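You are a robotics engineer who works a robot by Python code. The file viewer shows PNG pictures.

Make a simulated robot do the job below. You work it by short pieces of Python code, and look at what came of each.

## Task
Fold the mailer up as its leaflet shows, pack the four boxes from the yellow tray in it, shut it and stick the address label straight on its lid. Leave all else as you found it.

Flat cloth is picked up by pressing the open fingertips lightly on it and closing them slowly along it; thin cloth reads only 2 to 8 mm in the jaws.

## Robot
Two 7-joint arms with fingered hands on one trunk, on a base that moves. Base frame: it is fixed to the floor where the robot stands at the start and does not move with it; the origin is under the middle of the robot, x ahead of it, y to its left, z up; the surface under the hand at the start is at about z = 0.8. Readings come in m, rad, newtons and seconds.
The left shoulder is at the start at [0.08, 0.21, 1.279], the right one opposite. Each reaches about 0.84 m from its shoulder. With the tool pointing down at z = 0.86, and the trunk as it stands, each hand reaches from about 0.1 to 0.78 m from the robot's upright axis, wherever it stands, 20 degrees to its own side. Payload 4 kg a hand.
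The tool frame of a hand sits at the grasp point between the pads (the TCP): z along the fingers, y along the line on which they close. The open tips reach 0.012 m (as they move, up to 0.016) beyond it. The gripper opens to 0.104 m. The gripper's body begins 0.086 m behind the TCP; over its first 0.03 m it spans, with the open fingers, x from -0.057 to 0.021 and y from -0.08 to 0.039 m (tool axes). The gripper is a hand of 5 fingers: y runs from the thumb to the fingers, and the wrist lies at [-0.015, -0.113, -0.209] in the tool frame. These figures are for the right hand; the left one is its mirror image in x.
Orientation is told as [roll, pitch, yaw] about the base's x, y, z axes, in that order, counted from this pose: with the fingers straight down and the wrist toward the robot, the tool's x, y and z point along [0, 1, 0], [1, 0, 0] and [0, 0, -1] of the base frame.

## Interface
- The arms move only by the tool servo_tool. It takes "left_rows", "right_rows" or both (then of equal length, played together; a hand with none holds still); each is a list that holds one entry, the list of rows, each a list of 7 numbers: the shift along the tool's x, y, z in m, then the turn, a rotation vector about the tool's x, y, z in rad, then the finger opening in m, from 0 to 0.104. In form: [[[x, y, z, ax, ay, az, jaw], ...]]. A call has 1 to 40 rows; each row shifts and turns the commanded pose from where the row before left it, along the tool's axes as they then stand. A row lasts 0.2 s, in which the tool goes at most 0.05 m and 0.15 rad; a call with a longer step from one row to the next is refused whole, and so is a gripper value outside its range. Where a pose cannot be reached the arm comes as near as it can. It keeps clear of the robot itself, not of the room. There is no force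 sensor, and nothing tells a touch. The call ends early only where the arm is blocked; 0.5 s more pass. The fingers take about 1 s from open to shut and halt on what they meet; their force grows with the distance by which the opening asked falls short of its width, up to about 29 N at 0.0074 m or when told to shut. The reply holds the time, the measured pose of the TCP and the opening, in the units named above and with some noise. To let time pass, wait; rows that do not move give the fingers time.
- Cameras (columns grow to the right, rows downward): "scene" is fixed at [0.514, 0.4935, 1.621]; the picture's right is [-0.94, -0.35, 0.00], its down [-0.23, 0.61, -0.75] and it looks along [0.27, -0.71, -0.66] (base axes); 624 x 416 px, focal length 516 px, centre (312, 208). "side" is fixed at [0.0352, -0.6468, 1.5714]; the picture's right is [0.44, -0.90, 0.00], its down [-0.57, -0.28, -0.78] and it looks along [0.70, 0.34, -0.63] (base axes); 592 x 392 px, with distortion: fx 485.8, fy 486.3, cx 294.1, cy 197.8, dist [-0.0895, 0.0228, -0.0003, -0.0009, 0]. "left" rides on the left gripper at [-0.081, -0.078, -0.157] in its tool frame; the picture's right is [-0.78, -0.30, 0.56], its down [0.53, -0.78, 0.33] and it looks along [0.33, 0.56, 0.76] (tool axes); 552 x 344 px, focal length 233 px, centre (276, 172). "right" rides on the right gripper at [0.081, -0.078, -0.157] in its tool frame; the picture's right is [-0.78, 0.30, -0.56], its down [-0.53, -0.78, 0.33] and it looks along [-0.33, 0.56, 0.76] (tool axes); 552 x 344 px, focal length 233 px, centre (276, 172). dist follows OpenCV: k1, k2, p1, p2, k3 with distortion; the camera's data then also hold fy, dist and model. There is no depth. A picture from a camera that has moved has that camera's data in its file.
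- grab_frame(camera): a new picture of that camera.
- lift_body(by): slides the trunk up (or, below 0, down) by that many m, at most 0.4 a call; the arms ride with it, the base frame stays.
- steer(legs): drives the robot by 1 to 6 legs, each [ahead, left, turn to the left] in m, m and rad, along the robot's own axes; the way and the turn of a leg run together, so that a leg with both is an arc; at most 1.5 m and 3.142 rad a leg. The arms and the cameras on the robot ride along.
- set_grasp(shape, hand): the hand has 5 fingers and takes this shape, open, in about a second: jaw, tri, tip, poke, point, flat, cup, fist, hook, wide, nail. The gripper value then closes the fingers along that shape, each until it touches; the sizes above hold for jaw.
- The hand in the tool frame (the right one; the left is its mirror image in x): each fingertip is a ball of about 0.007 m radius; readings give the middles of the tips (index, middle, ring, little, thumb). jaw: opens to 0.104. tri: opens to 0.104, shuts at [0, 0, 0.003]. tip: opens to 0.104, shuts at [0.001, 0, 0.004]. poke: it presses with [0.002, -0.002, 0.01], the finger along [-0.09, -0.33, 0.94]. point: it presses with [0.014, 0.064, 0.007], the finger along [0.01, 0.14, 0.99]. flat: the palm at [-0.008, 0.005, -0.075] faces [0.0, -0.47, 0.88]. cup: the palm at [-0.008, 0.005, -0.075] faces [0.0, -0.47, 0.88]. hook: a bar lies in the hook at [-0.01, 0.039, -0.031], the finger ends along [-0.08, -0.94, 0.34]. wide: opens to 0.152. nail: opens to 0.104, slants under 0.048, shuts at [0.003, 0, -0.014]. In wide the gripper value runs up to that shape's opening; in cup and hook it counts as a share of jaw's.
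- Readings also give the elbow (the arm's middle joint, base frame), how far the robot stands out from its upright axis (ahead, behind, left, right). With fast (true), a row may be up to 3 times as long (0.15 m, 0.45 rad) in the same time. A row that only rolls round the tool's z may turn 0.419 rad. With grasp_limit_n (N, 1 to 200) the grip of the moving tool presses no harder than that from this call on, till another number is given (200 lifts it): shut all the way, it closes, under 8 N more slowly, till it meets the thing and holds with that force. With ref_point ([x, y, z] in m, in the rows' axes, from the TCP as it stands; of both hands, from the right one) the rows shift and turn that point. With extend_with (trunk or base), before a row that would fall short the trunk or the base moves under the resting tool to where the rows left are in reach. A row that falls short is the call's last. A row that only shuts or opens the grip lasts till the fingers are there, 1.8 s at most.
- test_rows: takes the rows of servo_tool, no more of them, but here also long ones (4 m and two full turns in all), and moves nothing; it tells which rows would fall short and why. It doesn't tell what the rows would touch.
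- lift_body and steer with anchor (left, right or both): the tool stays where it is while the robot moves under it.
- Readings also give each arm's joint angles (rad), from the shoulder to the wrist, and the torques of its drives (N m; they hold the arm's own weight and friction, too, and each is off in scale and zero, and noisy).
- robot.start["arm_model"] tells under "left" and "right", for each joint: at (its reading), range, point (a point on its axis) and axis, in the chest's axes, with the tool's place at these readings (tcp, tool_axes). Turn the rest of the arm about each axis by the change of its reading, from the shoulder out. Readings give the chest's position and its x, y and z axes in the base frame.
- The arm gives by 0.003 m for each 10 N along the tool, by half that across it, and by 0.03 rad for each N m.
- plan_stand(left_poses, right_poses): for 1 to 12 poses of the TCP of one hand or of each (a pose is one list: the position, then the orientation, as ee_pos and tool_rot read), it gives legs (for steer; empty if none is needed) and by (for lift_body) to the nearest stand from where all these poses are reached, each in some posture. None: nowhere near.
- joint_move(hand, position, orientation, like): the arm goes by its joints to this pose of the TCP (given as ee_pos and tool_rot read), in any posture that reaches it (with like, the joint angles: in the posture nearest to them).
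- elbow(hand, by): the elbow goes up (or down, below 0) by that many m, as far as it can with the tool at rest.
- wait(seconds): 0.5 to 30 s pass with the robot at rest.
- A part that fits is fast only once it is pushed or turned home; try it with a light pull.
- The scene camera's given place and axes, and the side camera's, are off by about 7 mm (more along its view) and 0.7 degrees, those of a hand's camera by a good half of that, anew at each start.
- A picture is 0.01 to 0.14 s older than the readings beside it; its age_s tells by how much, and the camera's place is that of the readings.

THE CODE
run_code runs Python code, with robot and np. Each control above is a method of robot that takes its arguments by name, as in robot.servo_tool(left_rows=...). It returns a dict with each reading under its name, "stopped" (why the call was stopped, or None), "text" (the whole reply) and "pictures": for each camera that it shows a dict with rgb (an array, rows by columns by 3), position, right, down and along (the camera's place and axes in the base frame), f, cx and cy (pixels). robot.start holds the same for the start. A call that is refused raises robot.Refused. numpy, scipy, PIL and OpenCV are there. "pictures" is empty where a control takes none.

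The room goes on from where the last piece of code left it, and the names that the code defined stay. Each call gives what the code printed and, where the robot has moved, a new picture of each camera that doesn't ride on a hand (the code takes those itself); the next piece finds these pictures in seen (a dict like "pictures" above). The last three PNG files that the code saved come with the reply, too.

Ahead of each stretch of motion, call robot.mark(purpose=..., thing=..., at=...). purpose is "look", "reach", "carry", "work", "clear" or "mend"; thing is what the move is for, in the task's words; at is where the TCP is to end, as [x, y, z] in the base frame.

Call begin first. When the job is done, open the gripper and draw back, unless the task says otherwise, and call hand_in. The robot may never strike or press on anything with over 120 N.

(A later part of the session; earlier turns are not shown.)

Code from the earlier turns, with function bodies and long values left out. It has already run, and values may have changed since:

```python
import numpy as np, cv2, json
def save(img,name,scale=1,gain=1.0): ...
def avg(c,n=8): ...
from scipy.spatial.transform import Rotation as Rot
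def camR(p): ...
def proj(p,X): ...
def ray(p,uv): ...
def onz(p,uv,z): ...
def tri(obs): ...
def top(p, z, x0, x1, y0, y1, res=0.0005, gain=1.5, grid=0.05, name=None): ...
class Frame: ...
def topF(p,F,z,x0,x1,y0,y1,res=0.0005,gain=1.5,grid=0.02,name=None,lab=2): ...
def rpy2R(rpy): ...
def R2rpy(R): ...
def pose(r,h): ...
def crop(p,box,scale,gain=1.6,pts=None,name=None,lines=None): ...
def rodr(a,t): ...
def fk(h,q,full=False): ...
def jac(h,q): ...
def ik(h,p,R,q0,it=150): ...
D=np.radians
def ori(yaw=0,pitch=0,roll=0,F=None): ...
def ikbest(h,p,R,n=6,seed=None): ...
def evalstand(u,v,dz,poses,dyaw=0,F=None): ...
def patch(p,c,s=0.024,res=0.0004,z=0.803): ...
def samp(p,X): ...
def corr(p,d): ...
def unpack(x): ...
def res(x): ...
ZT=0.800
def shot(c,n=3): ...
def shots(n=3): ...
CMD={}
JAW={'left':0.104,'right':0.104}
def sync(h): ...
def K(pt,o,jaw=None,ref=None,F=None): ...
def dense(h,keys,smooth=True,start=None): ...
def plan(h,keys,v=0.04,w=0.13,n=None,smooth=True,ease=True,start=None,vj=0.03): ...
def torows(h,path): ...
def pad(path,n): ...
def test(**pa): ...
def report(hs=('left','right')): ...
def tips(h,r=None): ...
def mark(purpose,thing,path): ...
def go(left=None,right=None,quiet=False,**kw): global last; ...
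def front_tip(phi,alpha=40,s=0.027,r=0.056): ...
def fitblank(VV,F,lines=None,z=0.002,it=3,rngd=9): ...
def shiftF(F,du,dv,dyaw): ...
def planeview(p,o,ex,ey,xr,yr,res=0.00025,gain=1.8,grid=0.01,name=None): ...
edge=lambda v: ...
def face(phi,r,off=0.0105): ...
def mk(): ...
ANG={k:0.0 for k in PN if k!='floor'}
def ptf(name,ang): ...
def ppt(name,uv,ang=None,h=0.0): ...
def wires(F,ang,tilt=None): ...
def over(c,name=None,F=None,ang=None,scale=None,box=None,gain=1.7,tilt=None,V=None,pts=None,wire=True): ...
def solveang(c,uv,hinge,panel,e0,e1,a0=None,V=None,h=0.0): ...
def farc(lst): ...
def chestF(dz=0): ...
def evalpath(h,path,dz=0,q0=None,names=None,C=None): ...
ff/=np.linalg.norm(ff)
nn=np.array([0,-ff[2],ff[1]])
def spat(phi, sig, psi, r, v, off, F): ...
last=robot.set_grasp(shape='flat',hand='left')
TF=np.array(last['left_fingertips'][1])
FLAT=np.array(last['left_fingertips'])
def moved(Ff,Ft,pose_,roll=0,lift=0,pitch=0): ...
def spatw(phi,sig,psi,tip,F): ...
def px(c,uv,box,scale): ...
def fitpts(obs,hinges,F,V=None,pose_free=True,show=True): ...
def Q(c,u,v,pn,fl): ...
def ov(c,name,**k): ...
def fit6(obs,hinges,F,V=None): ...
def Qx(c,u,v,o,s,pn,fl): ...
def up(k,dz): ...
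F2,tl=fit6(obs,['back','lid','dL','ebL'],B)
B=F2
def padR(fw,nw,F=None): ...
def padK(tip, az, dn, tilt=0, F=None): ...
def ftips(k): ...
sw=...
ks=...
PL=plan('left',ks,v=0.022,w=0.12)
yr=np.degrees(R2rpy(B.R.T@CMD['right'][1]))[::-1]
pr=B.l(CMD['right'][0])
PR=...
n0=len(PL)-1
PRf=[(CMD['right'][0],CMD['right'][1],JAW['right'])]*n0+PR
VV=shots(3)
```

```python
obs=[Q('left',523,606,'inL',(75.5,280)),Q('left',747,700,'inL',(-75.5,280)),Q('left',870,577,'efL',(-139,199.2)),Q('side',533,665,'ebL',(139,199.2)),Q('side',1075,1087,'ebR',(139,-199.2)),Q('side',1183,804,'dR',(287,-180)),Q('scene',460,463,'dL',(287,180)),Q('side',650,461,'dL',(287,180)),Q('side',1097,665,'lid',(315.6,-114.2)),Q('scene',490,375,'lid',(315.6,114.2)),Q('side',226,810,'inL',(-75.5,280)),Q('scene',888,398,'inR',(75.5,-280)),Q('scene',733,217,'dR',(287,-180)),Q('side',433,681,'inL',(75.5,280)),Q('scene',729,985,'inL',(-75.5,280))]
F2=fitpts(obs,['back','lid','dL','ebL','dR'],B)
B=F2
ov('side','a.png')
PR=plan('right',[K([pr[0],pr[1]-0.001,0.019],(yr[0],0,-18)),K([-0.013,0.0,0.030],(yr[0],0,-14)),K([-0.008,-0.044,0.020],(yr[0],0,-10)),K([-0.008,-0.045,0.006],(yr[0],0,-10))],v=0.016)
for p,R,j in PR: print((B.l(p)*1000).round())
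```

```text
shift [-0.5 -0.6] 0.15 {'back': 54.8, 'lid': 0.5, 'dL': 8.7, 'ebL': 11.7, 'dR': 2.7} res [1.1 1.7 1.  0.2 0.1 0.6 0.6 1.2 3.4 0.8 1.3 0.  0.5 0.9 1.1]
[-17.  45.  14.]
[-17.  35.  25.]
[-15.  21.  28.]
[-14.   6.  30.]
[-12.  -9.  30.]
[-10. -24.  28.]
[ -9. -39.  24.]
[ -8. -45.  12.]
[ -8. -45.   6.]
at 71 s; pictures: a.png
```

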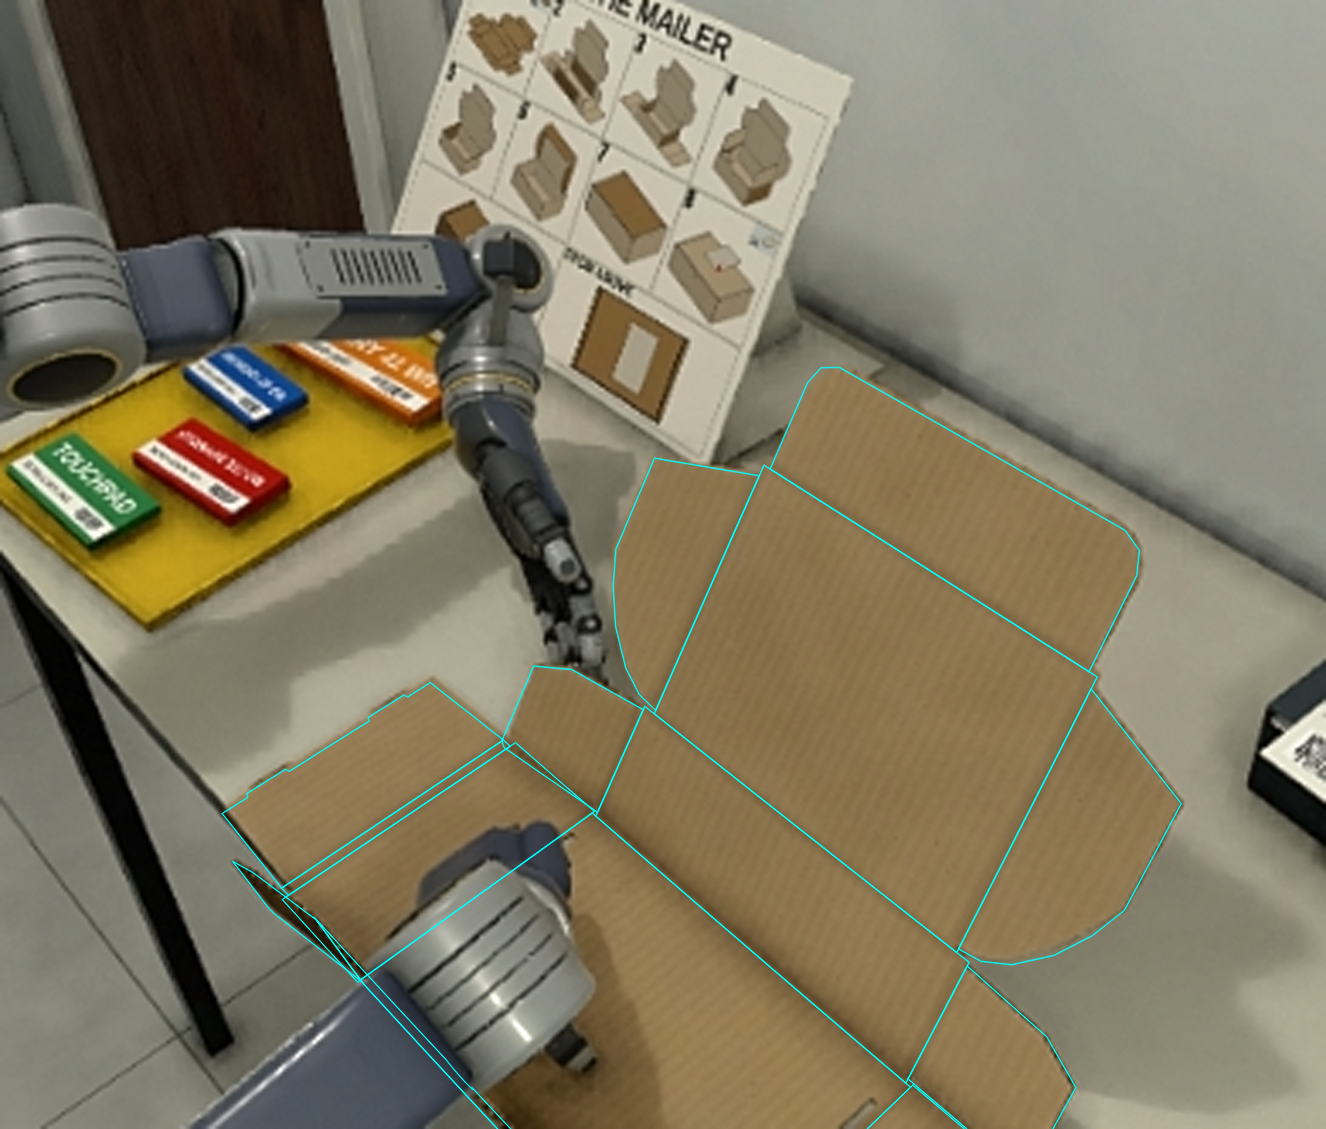

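```python
PR=plan('right',[K([pr[0],pr[1]-0.001,0.019],(yr[0],0,-19)),K([-0.030,0.010,0.031],(81,0,-20)),K([-0.044,-0.027,0.021],(88,0,-22)),K([-0.044,-0.028,0.003],(88,0,-22))],v=0.016)
ks=[padK((126,166,40),-100,22,-28),padK((120,130,40),-103,22,-26),padK((103,108,44),-108,26,-10),padK((84,98,48),-113,31,10),padK((52,92,44),-118,35,35),spat(146,-40,8,0.058,0.090,-0.009,B)]
for k in ks: print(ftips(k).tolist())
evalpath('left',ks,q0=np.array(last['left_joint angles']))
PL=plan('left',ks,v=0.02,w=0.12)
print(len(PL),len(PR))
t=test(left=PL); t=test(right=PR)
```

```text
[[138.0, 166.0, 61.0], [126.0, 166.0, 40.0], [116.0, 185.0, 27.0], [117.0, 214.0, 15.0], [162.0, 195.0, 107.0]]
[[132.0, 130.0, 61.0], [120.0, 130.0, 40.0], [112.0, 149.0, 27.0], [115.0, 178.0, 15.0], [156.0, 157.0, 108.0]]
[[108.0, 106.0, 67.0], [103.0, 108.0, 44.0], [102.0, 128.0, 29.0], [114.0, 156.0, 19.0], [125.0, 129.0, 119.0]]
[[81.0, 96.0, 72.0], [84.0, 98.0, 48.0], [93.0, 117.0, 34.0], [114.0, 140.0, 29.0], [86.0, 118.0, 127.0]]
[[41.0, 95.0, 65.0], [52.0, 92.0, 44.0], [70.0, 105.0, 34.0], [98.0, 120.0, 35.0], [34.0, 122.0, 117.0]]
[[14.0, 93.0, 46.0], [28.0, 90.0, 26.0], [48.0, 103.0, 19.0], [75.0, 119.0, 24.0], [-2.0, 123.0, 95.0]]
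0     err 0.025 0.15 marg 0.00 j4 [ 0.37  0.97 -0.47  0.03  1.43 -1.99 -0.32] elb [ 0.3   0.3  -0.18] wr [ 0.55  0.39 -0.33] wr_h 0.147
1     err 0.034 0.19 marg 0.00 j4 [ 0.27  1.   -0.37  0.03  1.34 -1.95 -0.35] elb [ 0.31  0.28 -0.18] wr [ 0.57  0.34 -0.32] wr_h 0.162
2     err 0.000 0.00 marg 0.11 j6 [ 0.33  0.9  -0.89  0.26  1.71 -1.9  -0.36] elb [ 0.29  0.3  -0.2 ] wr [ 0.56  0.31 -0.33] wr_h 0.152
3     err 0.000 0.00 marg 0.26 j6 [ 0.44  0.94 -1.3   0.59  1.85 -1.75 -0.49] elb [ 0.29  0.33 -0.18] wr [ 0.56  0.27 -0.28] wr_h 0.199
4     err 0.000 0.00 marg 0.42 j6 [ 0.54  0.97 -1.48  0.93  1.75 -1.59 -0.7 ] elb [ 0.28  0.36 -0.17] wr [ 0.54  0.22 -0.24] wr_h 0.235
5     err 0.000 0.00 marg 0.58 j6 [ 0.75  0.85 -1.55  1.23  1.56 -1.43 -0.63] elb [ 0.23  0.38 -0.2 ] wr [ 0.47  0.21 -0.25] wr_h 0.231
20 9
left 20 left hand would fall short: row 5 (row 5: joint 4, 6 at its end (1 is at the shoulder); short by 0.009 m and 0.035 rad; another posture of the arm reaches the last pose; with extend_with the robot looks for a place from which the rows are in reach)
right 9 every row is in reach
at 71 s; pictures: scene, side
```

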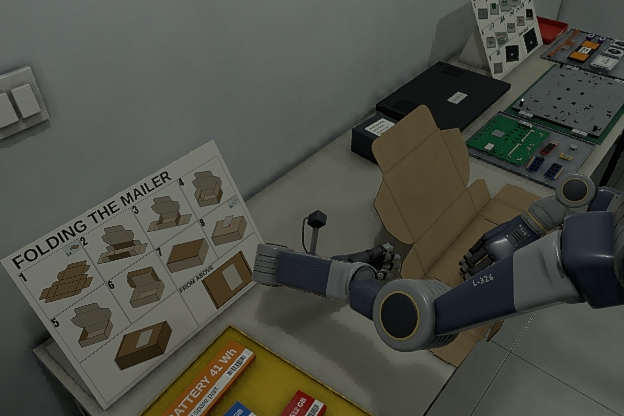

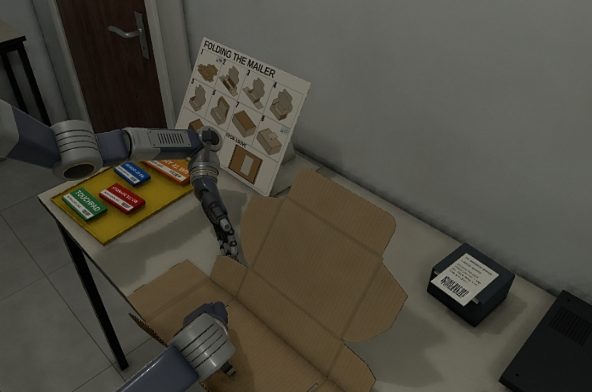

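```python
ks=[padK((119,176,44),-93,27,-22),padK((113,160,43),-89,27,-36),padK((110,132,42),-94,27,-28),padK((98,108,44),-105,28,-10),padK((82,98,48),-113,31,10),padK((52,92,44),-118,35,35),spat(146,-40,8,0.058,0.090,-0.006,B)]
for k in ks: print(ftips(k).tolist())
evalpath('left',ks,q0=np.array(last['left_joint angles']))
PL=plan('left',ks,v=0.02,w=0.12)
print(len(PL),len(PR))
t=test(left=PL)
```

```text
[[129.0, 175.0, 66.0], [119.0, 176.0, 44.0], [109.0, 195.0, 32.0], [108.0, 225.0, 22.0], [146.0, 202.0, 116.0]]
[[127.0, 162.0, 62.0], [113.0, 160.0, 43.0], [97.0, 176.0, 33.0], [89.0, 206.0, 25.0], [150.0, 191.0, 108.0]]
[[122.0, 132.0, 63.0], [110.0, 132.0, 42.0], [98.0, 151.0, 31.0], [96.0, 181.0, 21.0], [143.0, 158.0, 111.0]]
[[103.0, 105.0, 67.0], [98.0, 108.0, 44.0], [96.0, 128.0, 30.0], [107.0, 157.0, 21.0], [118.0, 128.0, 120.0]]
[[79.0, 96.0, 72.0], [82.0, 98.0, 48.0], [91.0, 117.0, 34.0], [112.0, 140.0, 29.0], [84.0, 118.0, 127.0]]
[[41.0, 95.0, 65.0], [52.0, 92.0, 44.0], [70.0, 105.0, 34.0], [98.0, 120.0, 35.0], [34.0, 122.0, 117.0]]
[[16.0, 93.0, 48.0], [30.0, 90.0, 29.0], [49.0, 103.0, 21.0], [76.0, 119.0, 26.0], [0.0, 123.0, 97.0]]
0     err 0.000 0.00 marg 0.23 j6 [ 0.8   0.77 -1.18  0.64  1.94 -1.78  0.01] elb [ 0.21  0.37 -0.22] wr [ 0.48  0.4  -0.33] wr_h 0.144
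1     err 0.000 0.00 marg 0.31 j6 [ 0.91  0.64 -1.14  0.78  1.94 -1.7   0.3 ] elb [ 0.17  0.36 -0.25] wr [ 0.45  0.39 -0.35] wr_h 0.131
2     err 0.000 0.00 marg 0.29 j6 [ 0.74  0.7  -1.12  0.69  1.93 -1.72  0.15] elb [ 0.2   0.35 -0.23] wr [ 0.49  0.36 -0.34] wr_h 0.137
3     err 0.000 0.00 marg 0.22 j6 [ 0.5   0.85 -1.15  0.52  1.89 -1.79 -0.21] elb [ 0.26  0.33 -0.2 ] wr [ 0.54  0.31 -0.32] wr_h 0.161
4     err 0.000 0.00 marg 0.26 j6 [ 0.45  0.94 -1.31  0.61  1.86 -1.75 -0.48] elb [ 0.28  0.33 -0.18] wr [ 0.56  0.27 -0.28] wr_h 0.199
5     err 0.000 0.00 marg 0.42 j6 [ 0.54  0.97 -1.48  0.93  1.75 -1.59 -0.7 ] elb [ 0.28  0.36 -0.17] wr [ 0.54  0.22 -0.24] wr_h 0.235
6     err 0.000 0.00 marg 0.57 j6 [ 0.75  0.86 -1.55  1.22  1.56 -1.43 -0.63] elb [ 0.23  0.38 -0.2 ] wr [ 0.48  0.21 -0.24] wr_h 0.234
23 9
left 23 every row is in reach
at 71 s; pictures: scene, side
```

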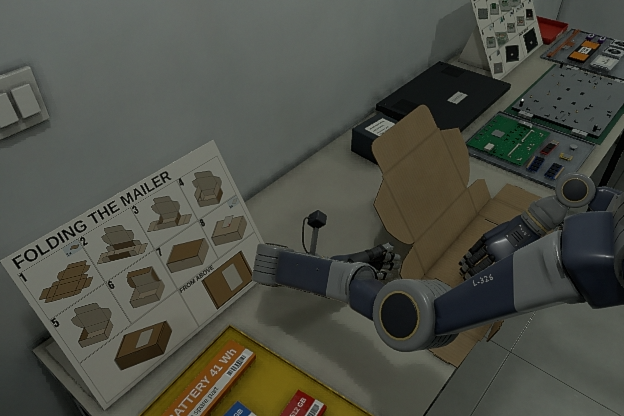

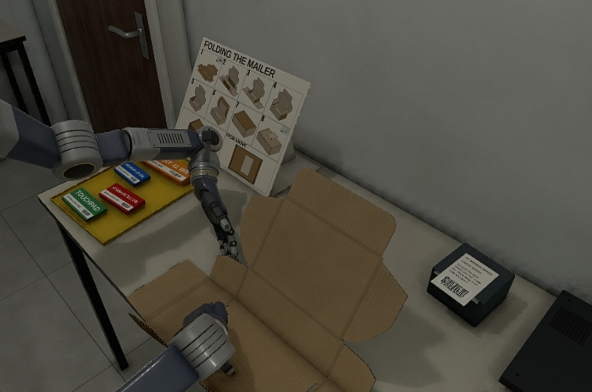

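```python
ks=[padK((125,175,42),-94,27,-22),padK((124,160,41),-90,27,-37),padK((118,132,41),-94,27,-29),padK((100,108,44),-105,28,-11),padK((82,98,48),-113,31,10),padK((52,92,44),-118,35,35),spat(146,-40,8,0.058,0.090,-0.003,B)]
PL=plan('left',ks,v=0.02,w=0.125)
t=test(left=PL)
mark('mend','mailer floor, held for the back wall',PR)
go(right=PR)
VV=shots(3)
ov('side','a.png'); ov('right','b.png'); ov('left','c.png')
print([ (B.l(t)*1000).round(0) for t in tips('right')])
```

```text
left 22 every row is in reach
t 73.6 chest z 1.2792
left tcp [ 76.6 256.9  91.1] ypr [-71.1  24.6 -78.2] err [-2.4  1.6  0.5] [ 0.   0.  -0.1] gap 0.0001 q [ 0.53  0.86 -0.8   0.38  1.51 -1.94 -0.47] tau [0.02, 8.47, 1.16, 6.16, 0.87, -0.96, -0.23]
right tcp [-44.6 -28.6  14.3] ypr [ 87.9  -1.1 -22.6] err [-0.6 -0.6 11.3] [ 1.1 -0.6 -0.1] gap 0.0775 q [-0.42 -0.14  0.47  1.72  0.81 -1.44 -2.  ] tau [-0.94, -2.35, -0.02, -1.85, -2.39, 0.87, -0.15]
[array([-46.,  19.,   9.]), array([-32.,  18.,  15.]), array([-18.,  17.,  26.]), array([-10.,  15.,  44.]), array([-45., -76.,  12.])]
at 74 s; pictures: scene, side, a.png, b.png, c.png
```

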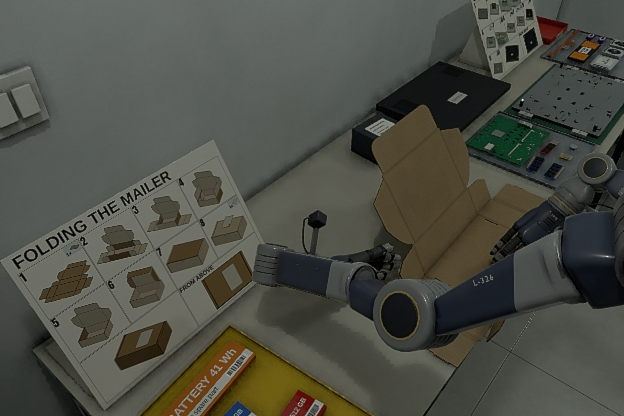

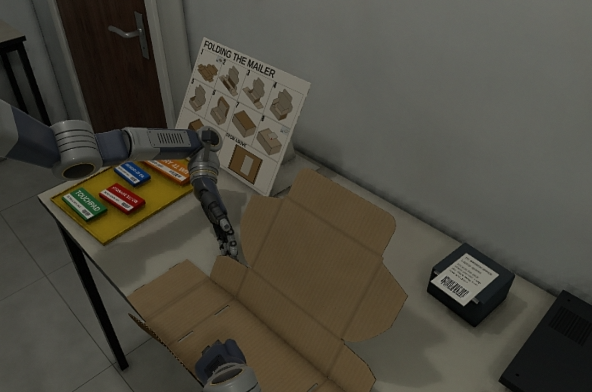

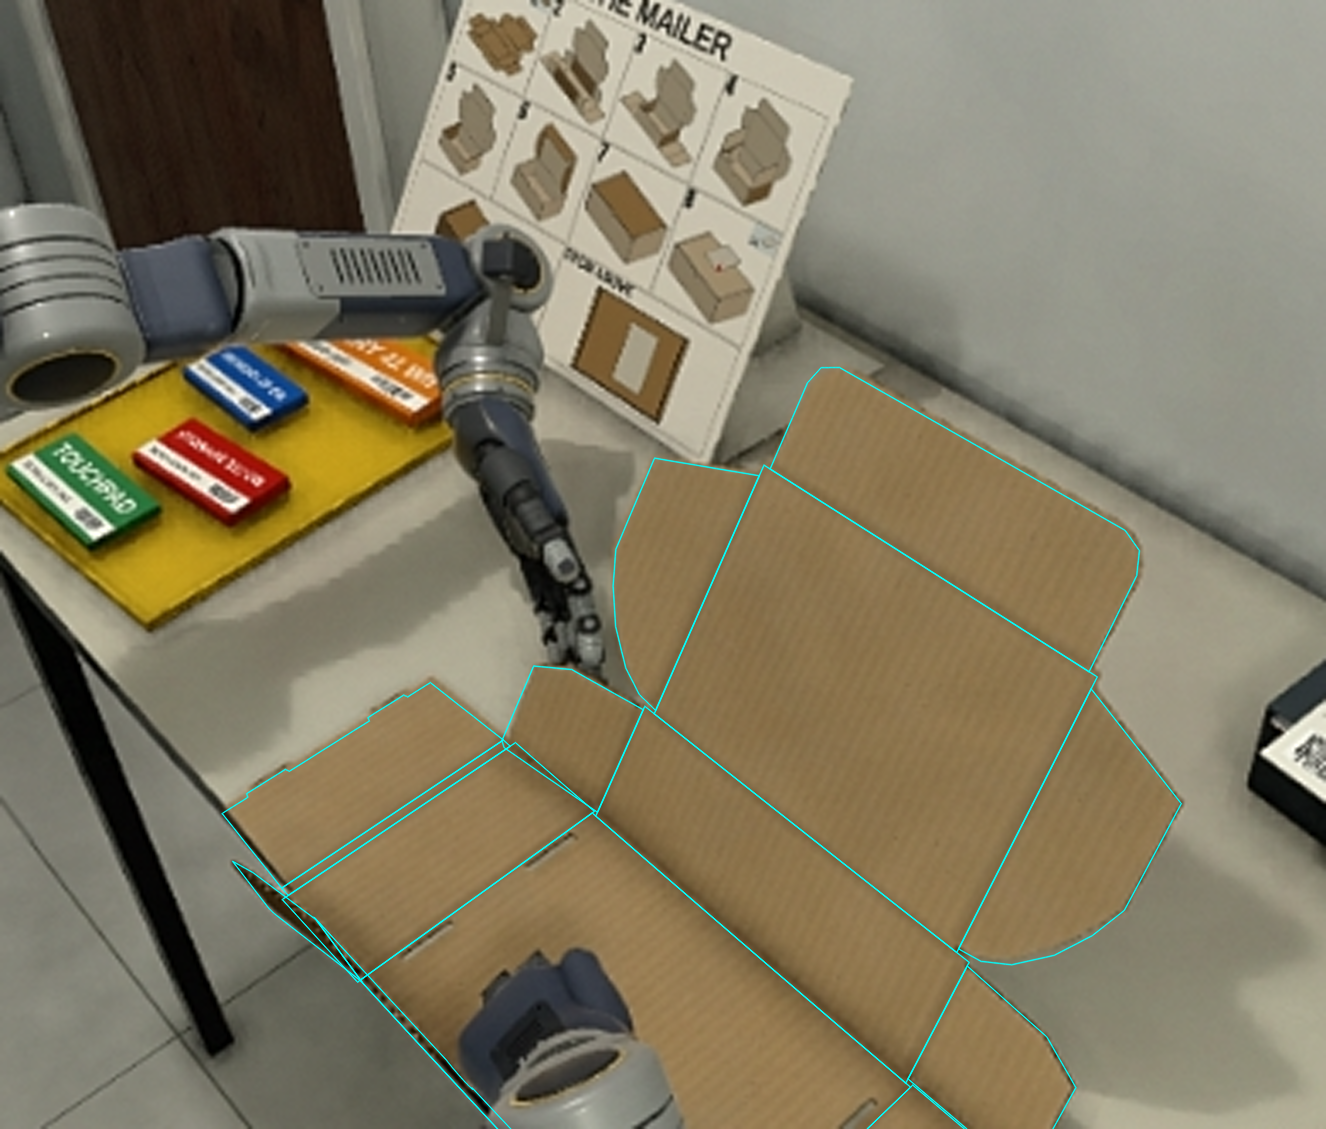

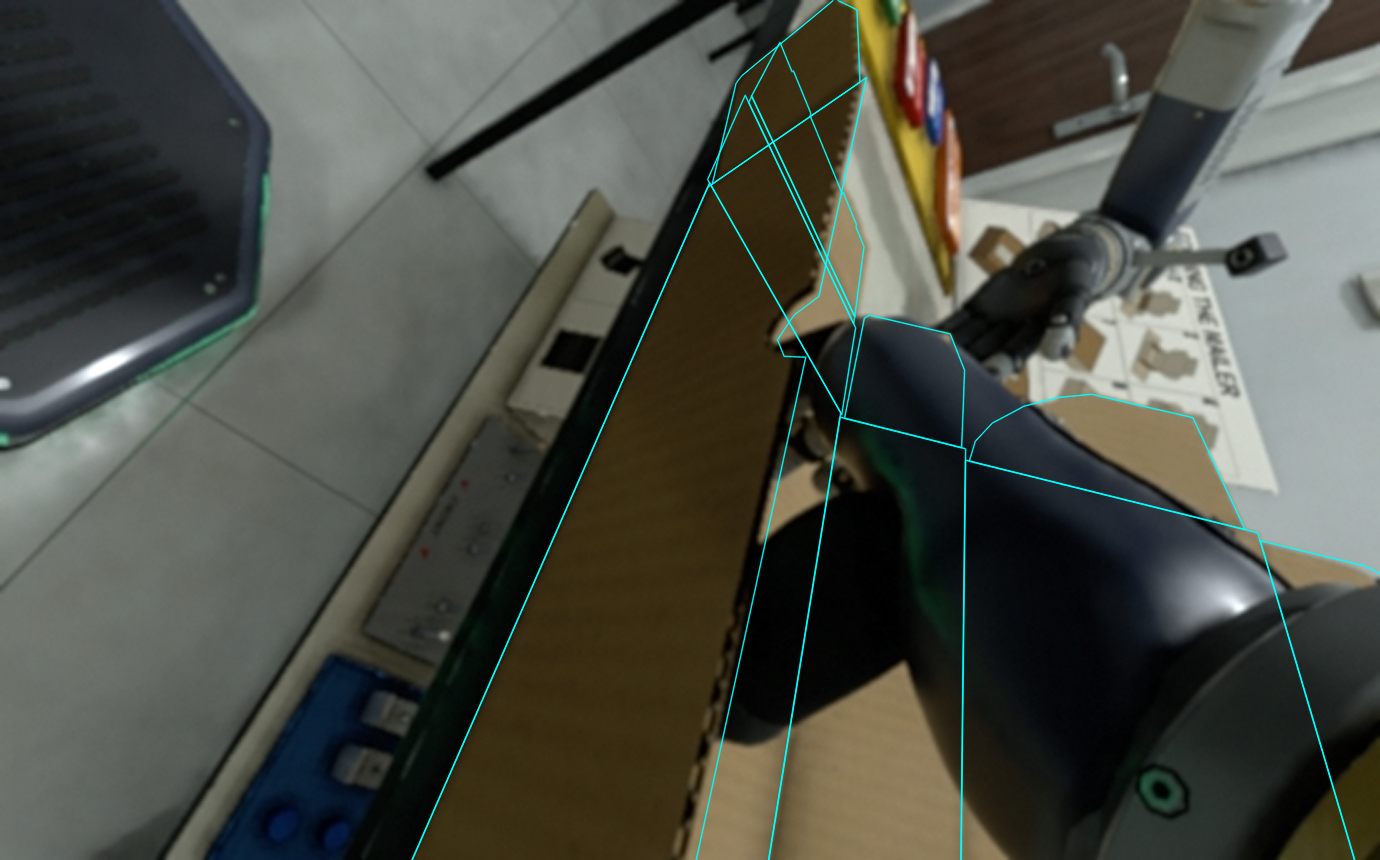

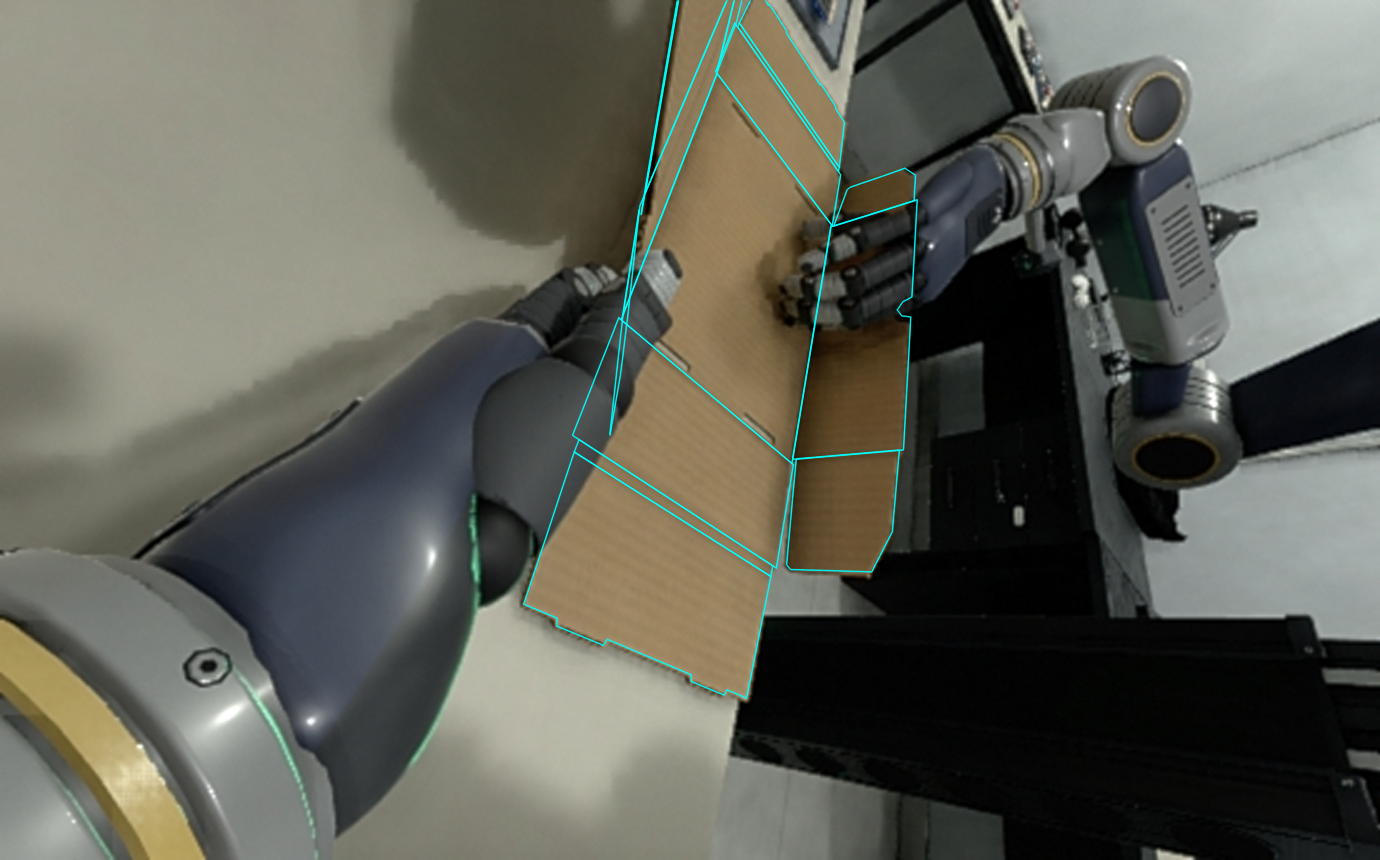

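```python
mark('mend','mailer back wall',PL)
go(left=PL)
VV=shots(3)
ANG.update(back=135,lid=-18,ebL=0)
ov('side','a.png'); ov('scene','b.png'); ov('left','c.png')
print([ (B.l(t)*1000).round(0) for t in tips('left')])
```

```text
t 78.5 chest z 1.2779
left tcp [ 18.8 192.9  55.8] ypr [-88.   13.1 -33.8] err [4.2 3.1 5.5] [-1.2 -1.   1.9] gap 0.096 q [ 0.71  0.6  -1.1   1.27  1.19 -1.7  -0.67] tau [-2.11, 1.59, -1.97, 6.54, 1.34, -1.99, -0.58]
right tcp [-43.3 -27.8  15.3] ypr [ 88.1  -1.6 -22.7] err [ 0.7  0.2 12.3] [ 1.6 -0.7  0.1] gap 0.0801 q [-0.42 -0.14  0.48  1.71  0.82 -1.45 -2.  ] tau [-1.14, -2.46, -0.12, -2.73, -2.73, 0.27, -0.23]
[array([28., 91., 64.]), array([47., 85., 42.]), array([63., 99., 35.]), array([ 87., 121.,  38.]), array([ 13., 123., 103.])]
at 79 s; pictures: scene, side, a.png, b.png, c.png
```

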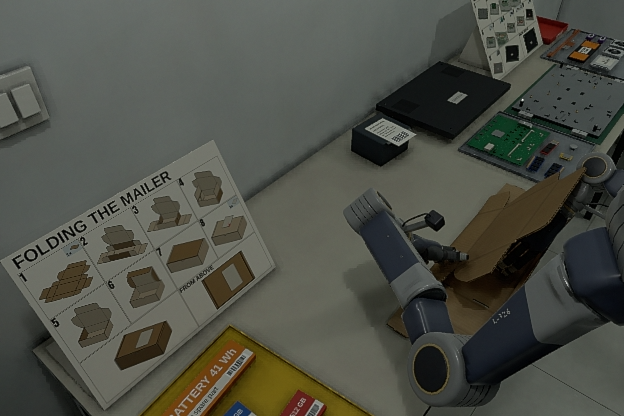

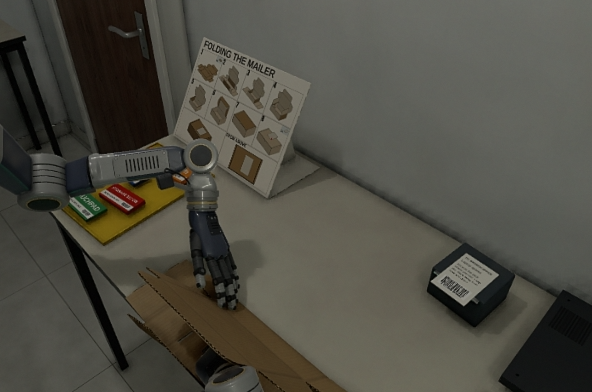

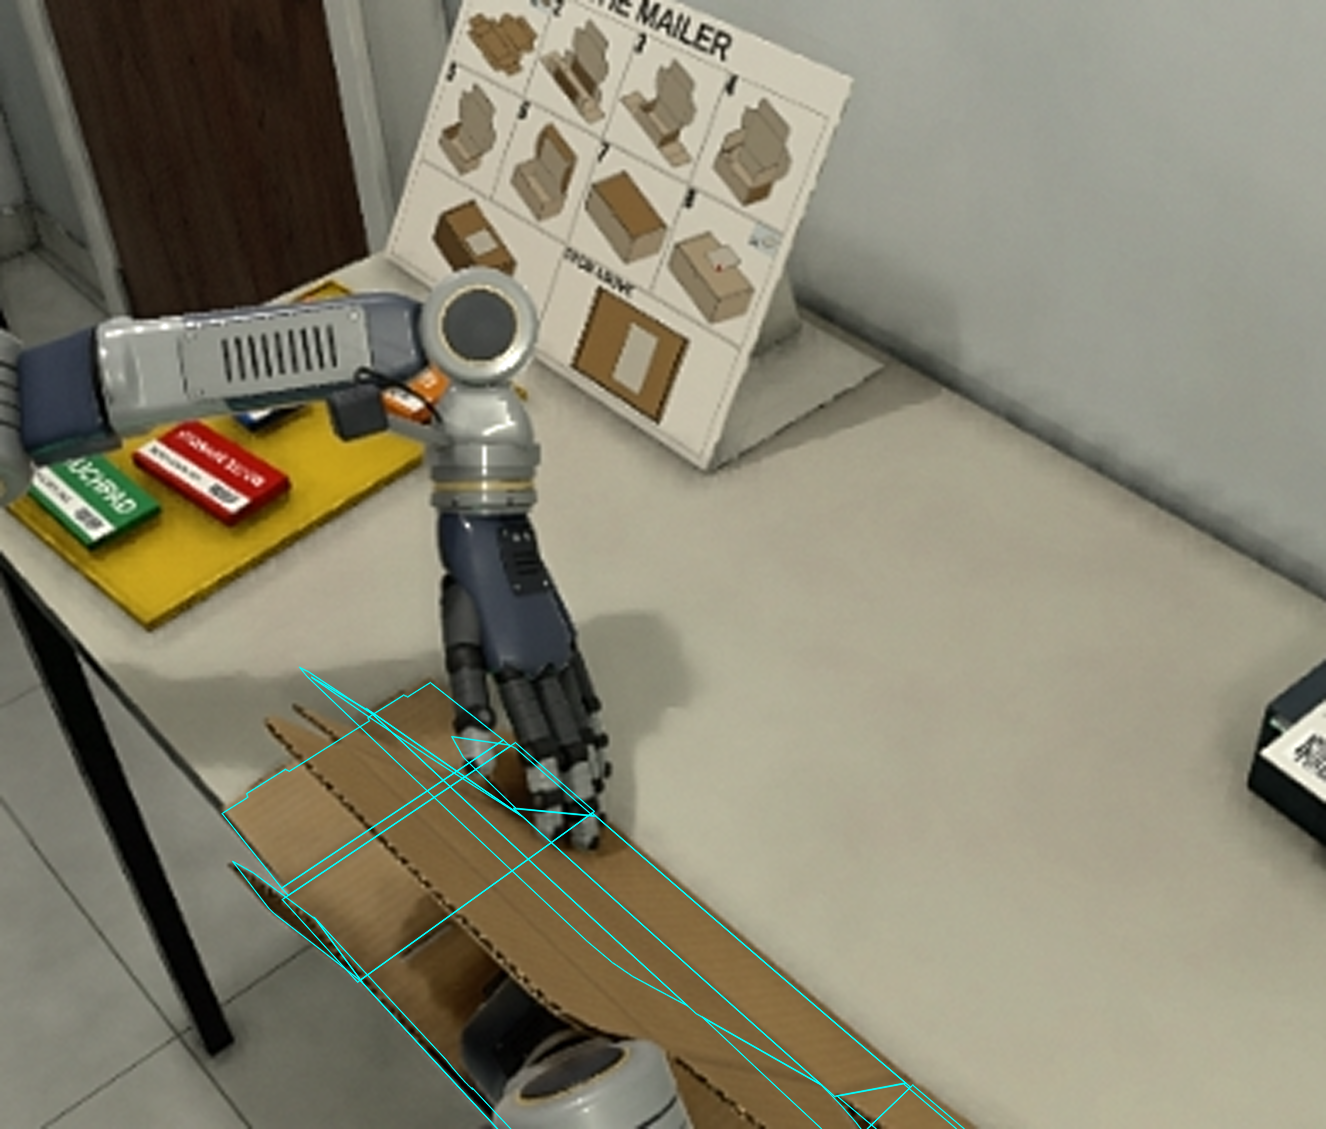

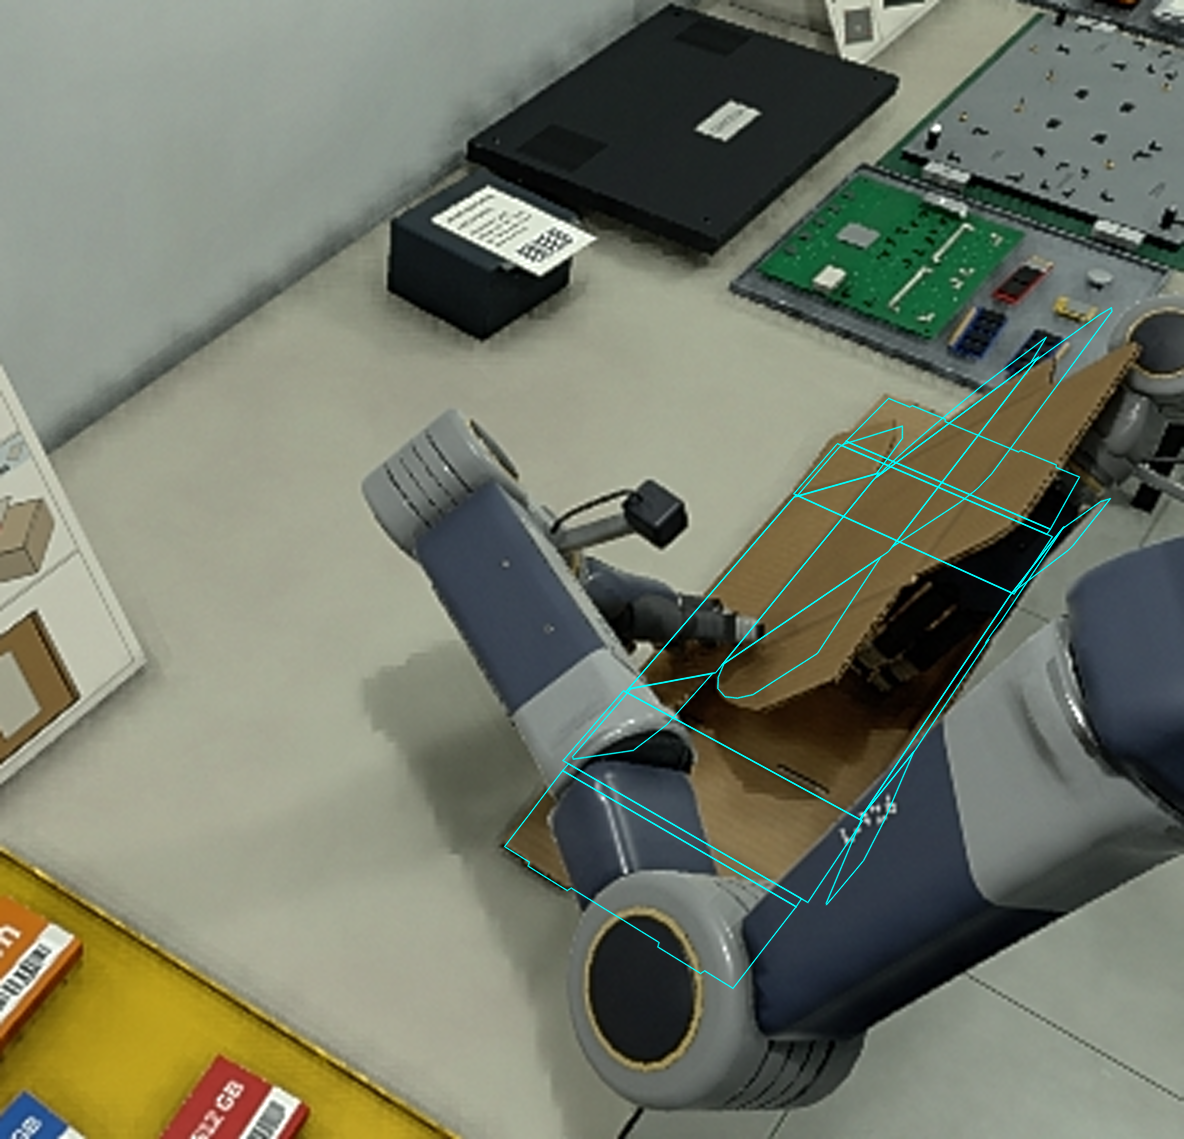

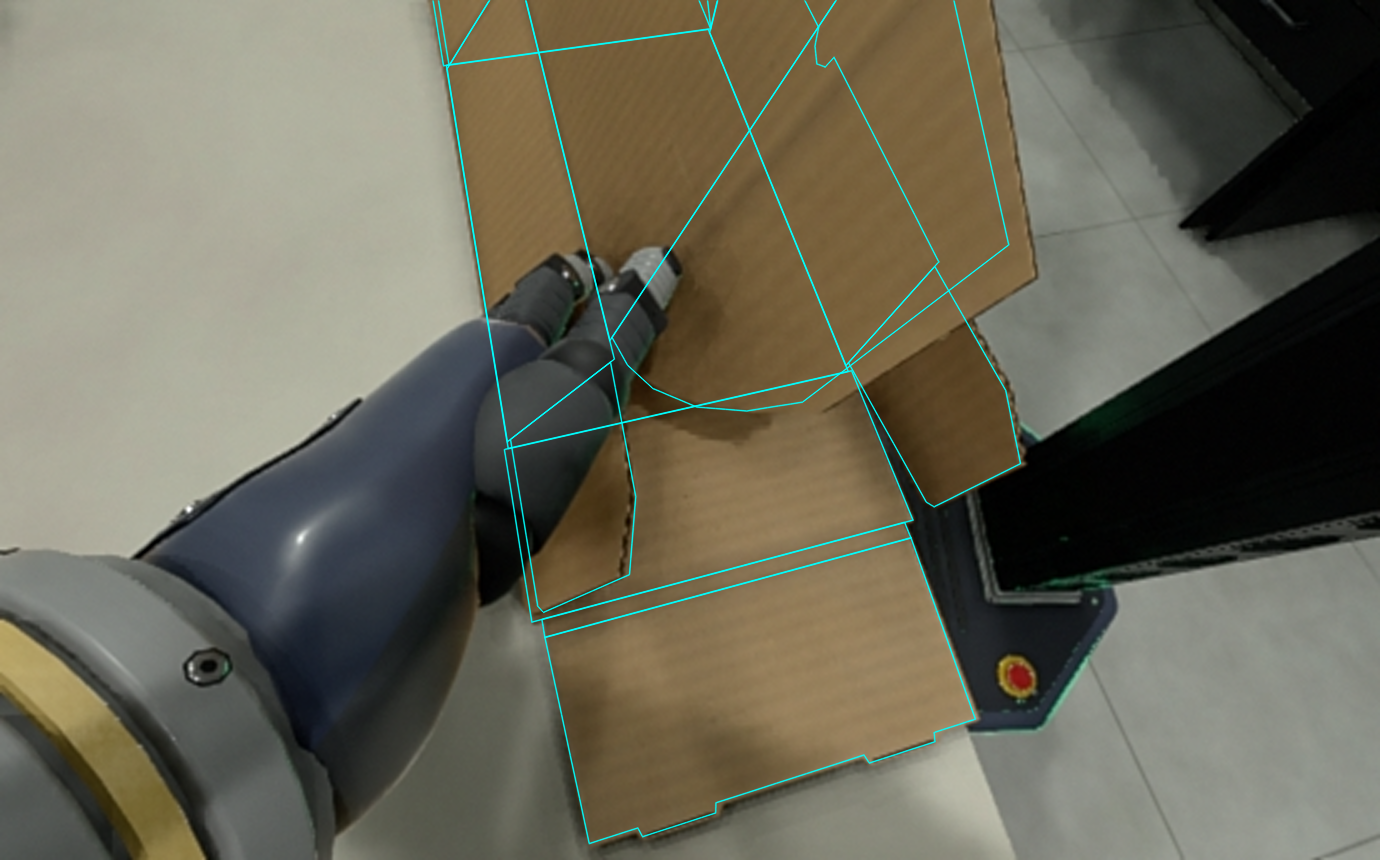

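```python
obs=[Q('left',589,843,'inL',(75.5,280)),Q('left',976,719,'inL',(-75.5,280)),Q('left',1026,461,'efL',(-139,199.2)),Q('left',622,574,'ebL',(139,199.2)),Q('left',1037,276,'dL',(287,180)),Q('side',294,707,'dL',(287,180)),Q('scene',1136,345,'tuck',(379,-105)),Q('side',266,720,'tuck',(379,105)),Q('side',223,810,'inL',(-75.5,280)),Q('scene',885,396,'inR',(75.5,-280)),Q('scene',502,845,'inL',(75.5,280)),Q('scene',836,681,'dL',(287,180)),Q('scene',1050,357,'dR',(287,-180))]
F2,tl=fit6(obs,['back','lid','dL','ebL','tuck'],B)
ov('side','a.png',F=F2,tilt=tl); ov('scene','b.png',F=F2,tilt=tl); ov('left','c.png',F=F2,tilt=tl)
```

```text
shift [1.2 0.4] 0.22 roll,pitch,z [-0.2  1.1  2.2] {'back': 145.2, 'lid': -25.5, 'dL': 12.3, 'ebL': -9.8, 'tuck': 10.4} res [0.9 0.8 1.6 0.3 0.8 0.5 0.3 0.6 0.7 0.2 0.7 0.2 1.4]
at 79 s; pictures: a.png, b.png, c.png
```

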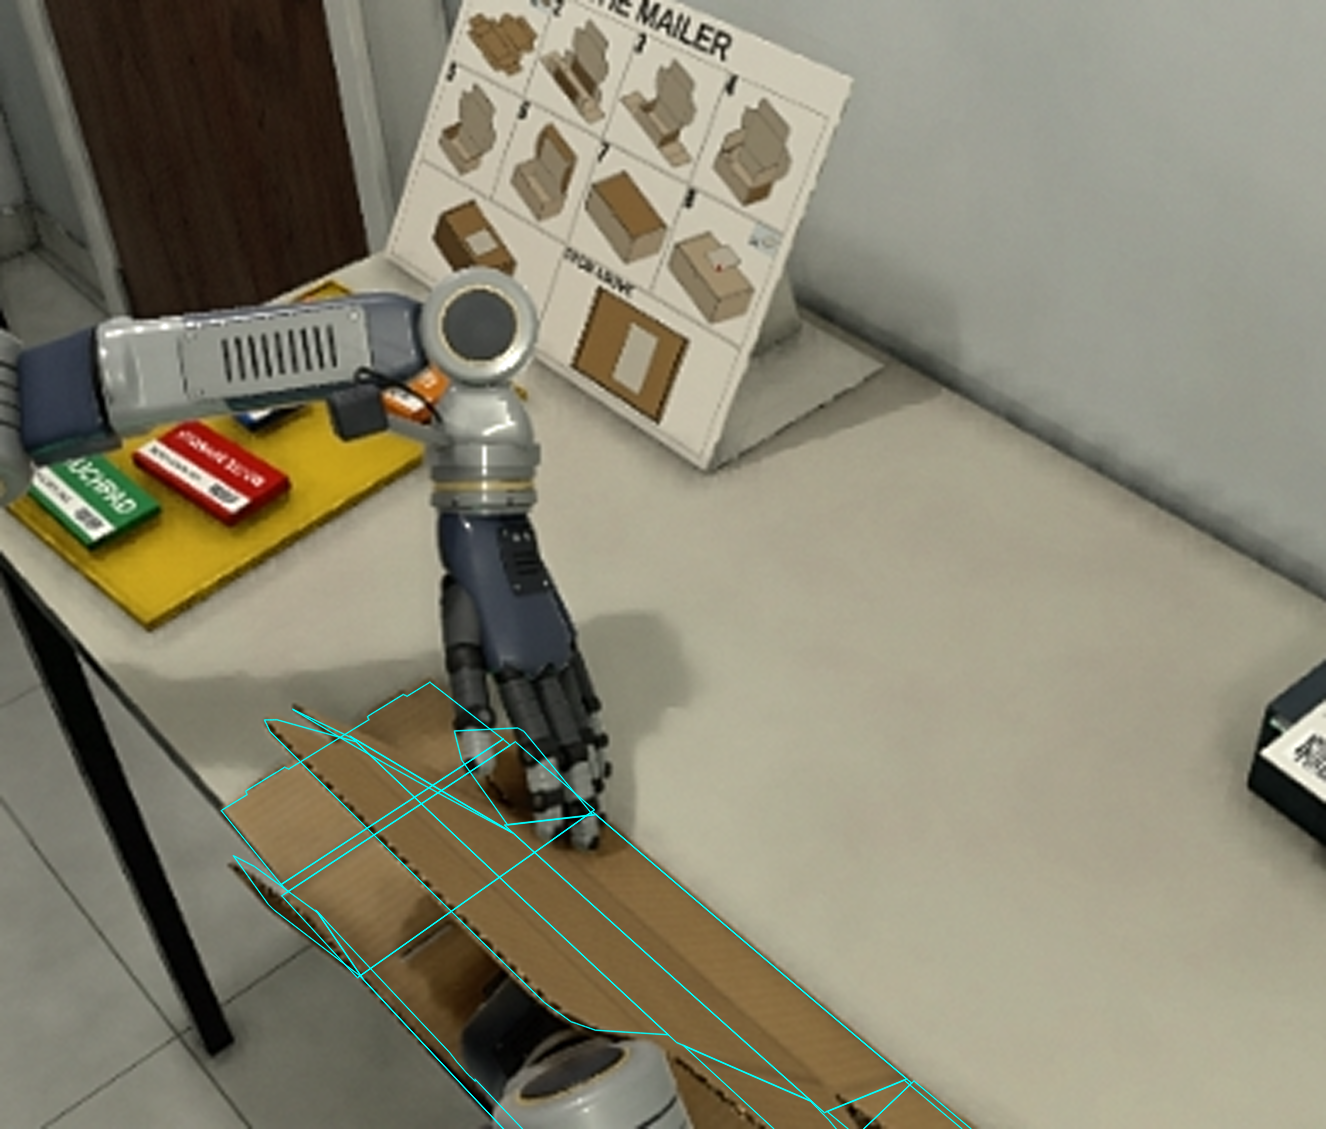

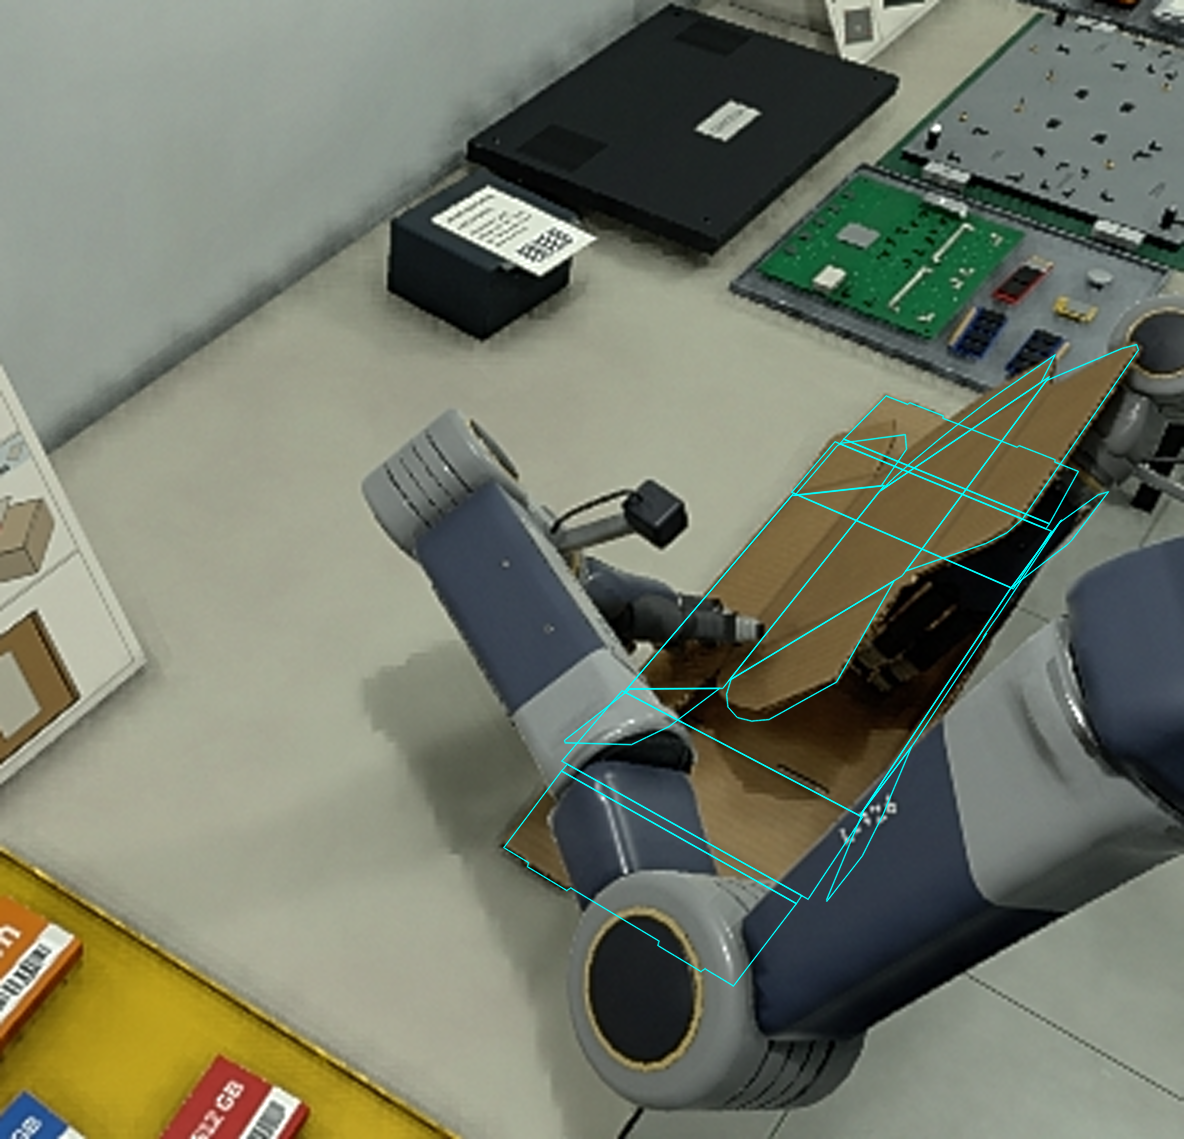

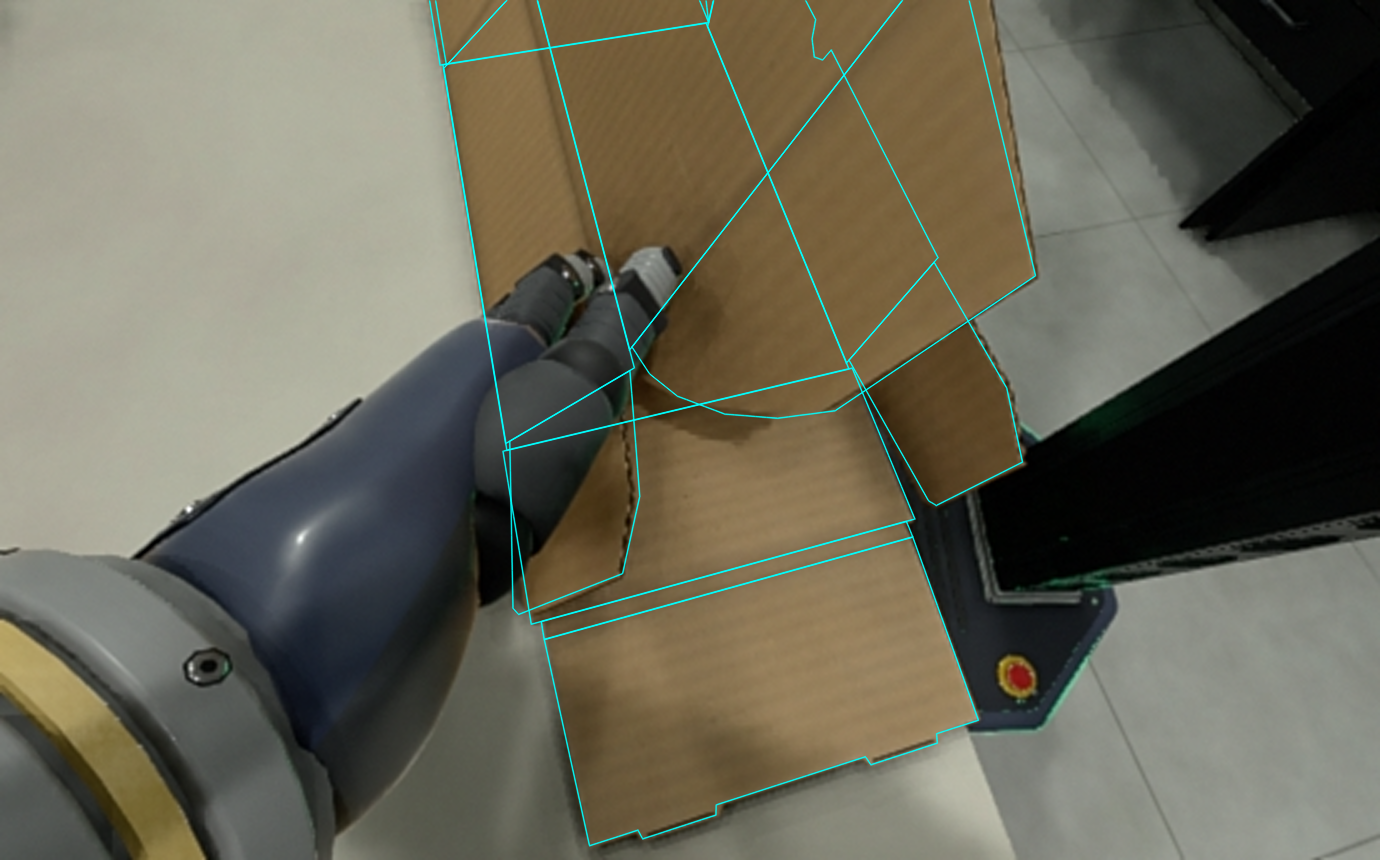

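```python
def linesfor(phis):
    L=[]
    for ph in phis:
        an=dict(ANG); an['back']=ph
        L.append(B.w(ppt('back',np.linspace([156.3,-122],[156.3,-60],5),an,-0.0015)))
    return L
crop(VV['side'],(230,300,350,392),9,2.2,lines=linesfor((120,130,140,150)),name='a.png')
crop(VV['scene'],(440,170,540,280),9,2.2,lines=linesfor((120,130,140,150)),name='b.png')
crop(VV['left'],(160,0,300,130),7,2.0,lines=linesfor((120,130,140,150)),name='c.png');
```

```text
at 79 s; pictures: a.png, b.png, c.png
```

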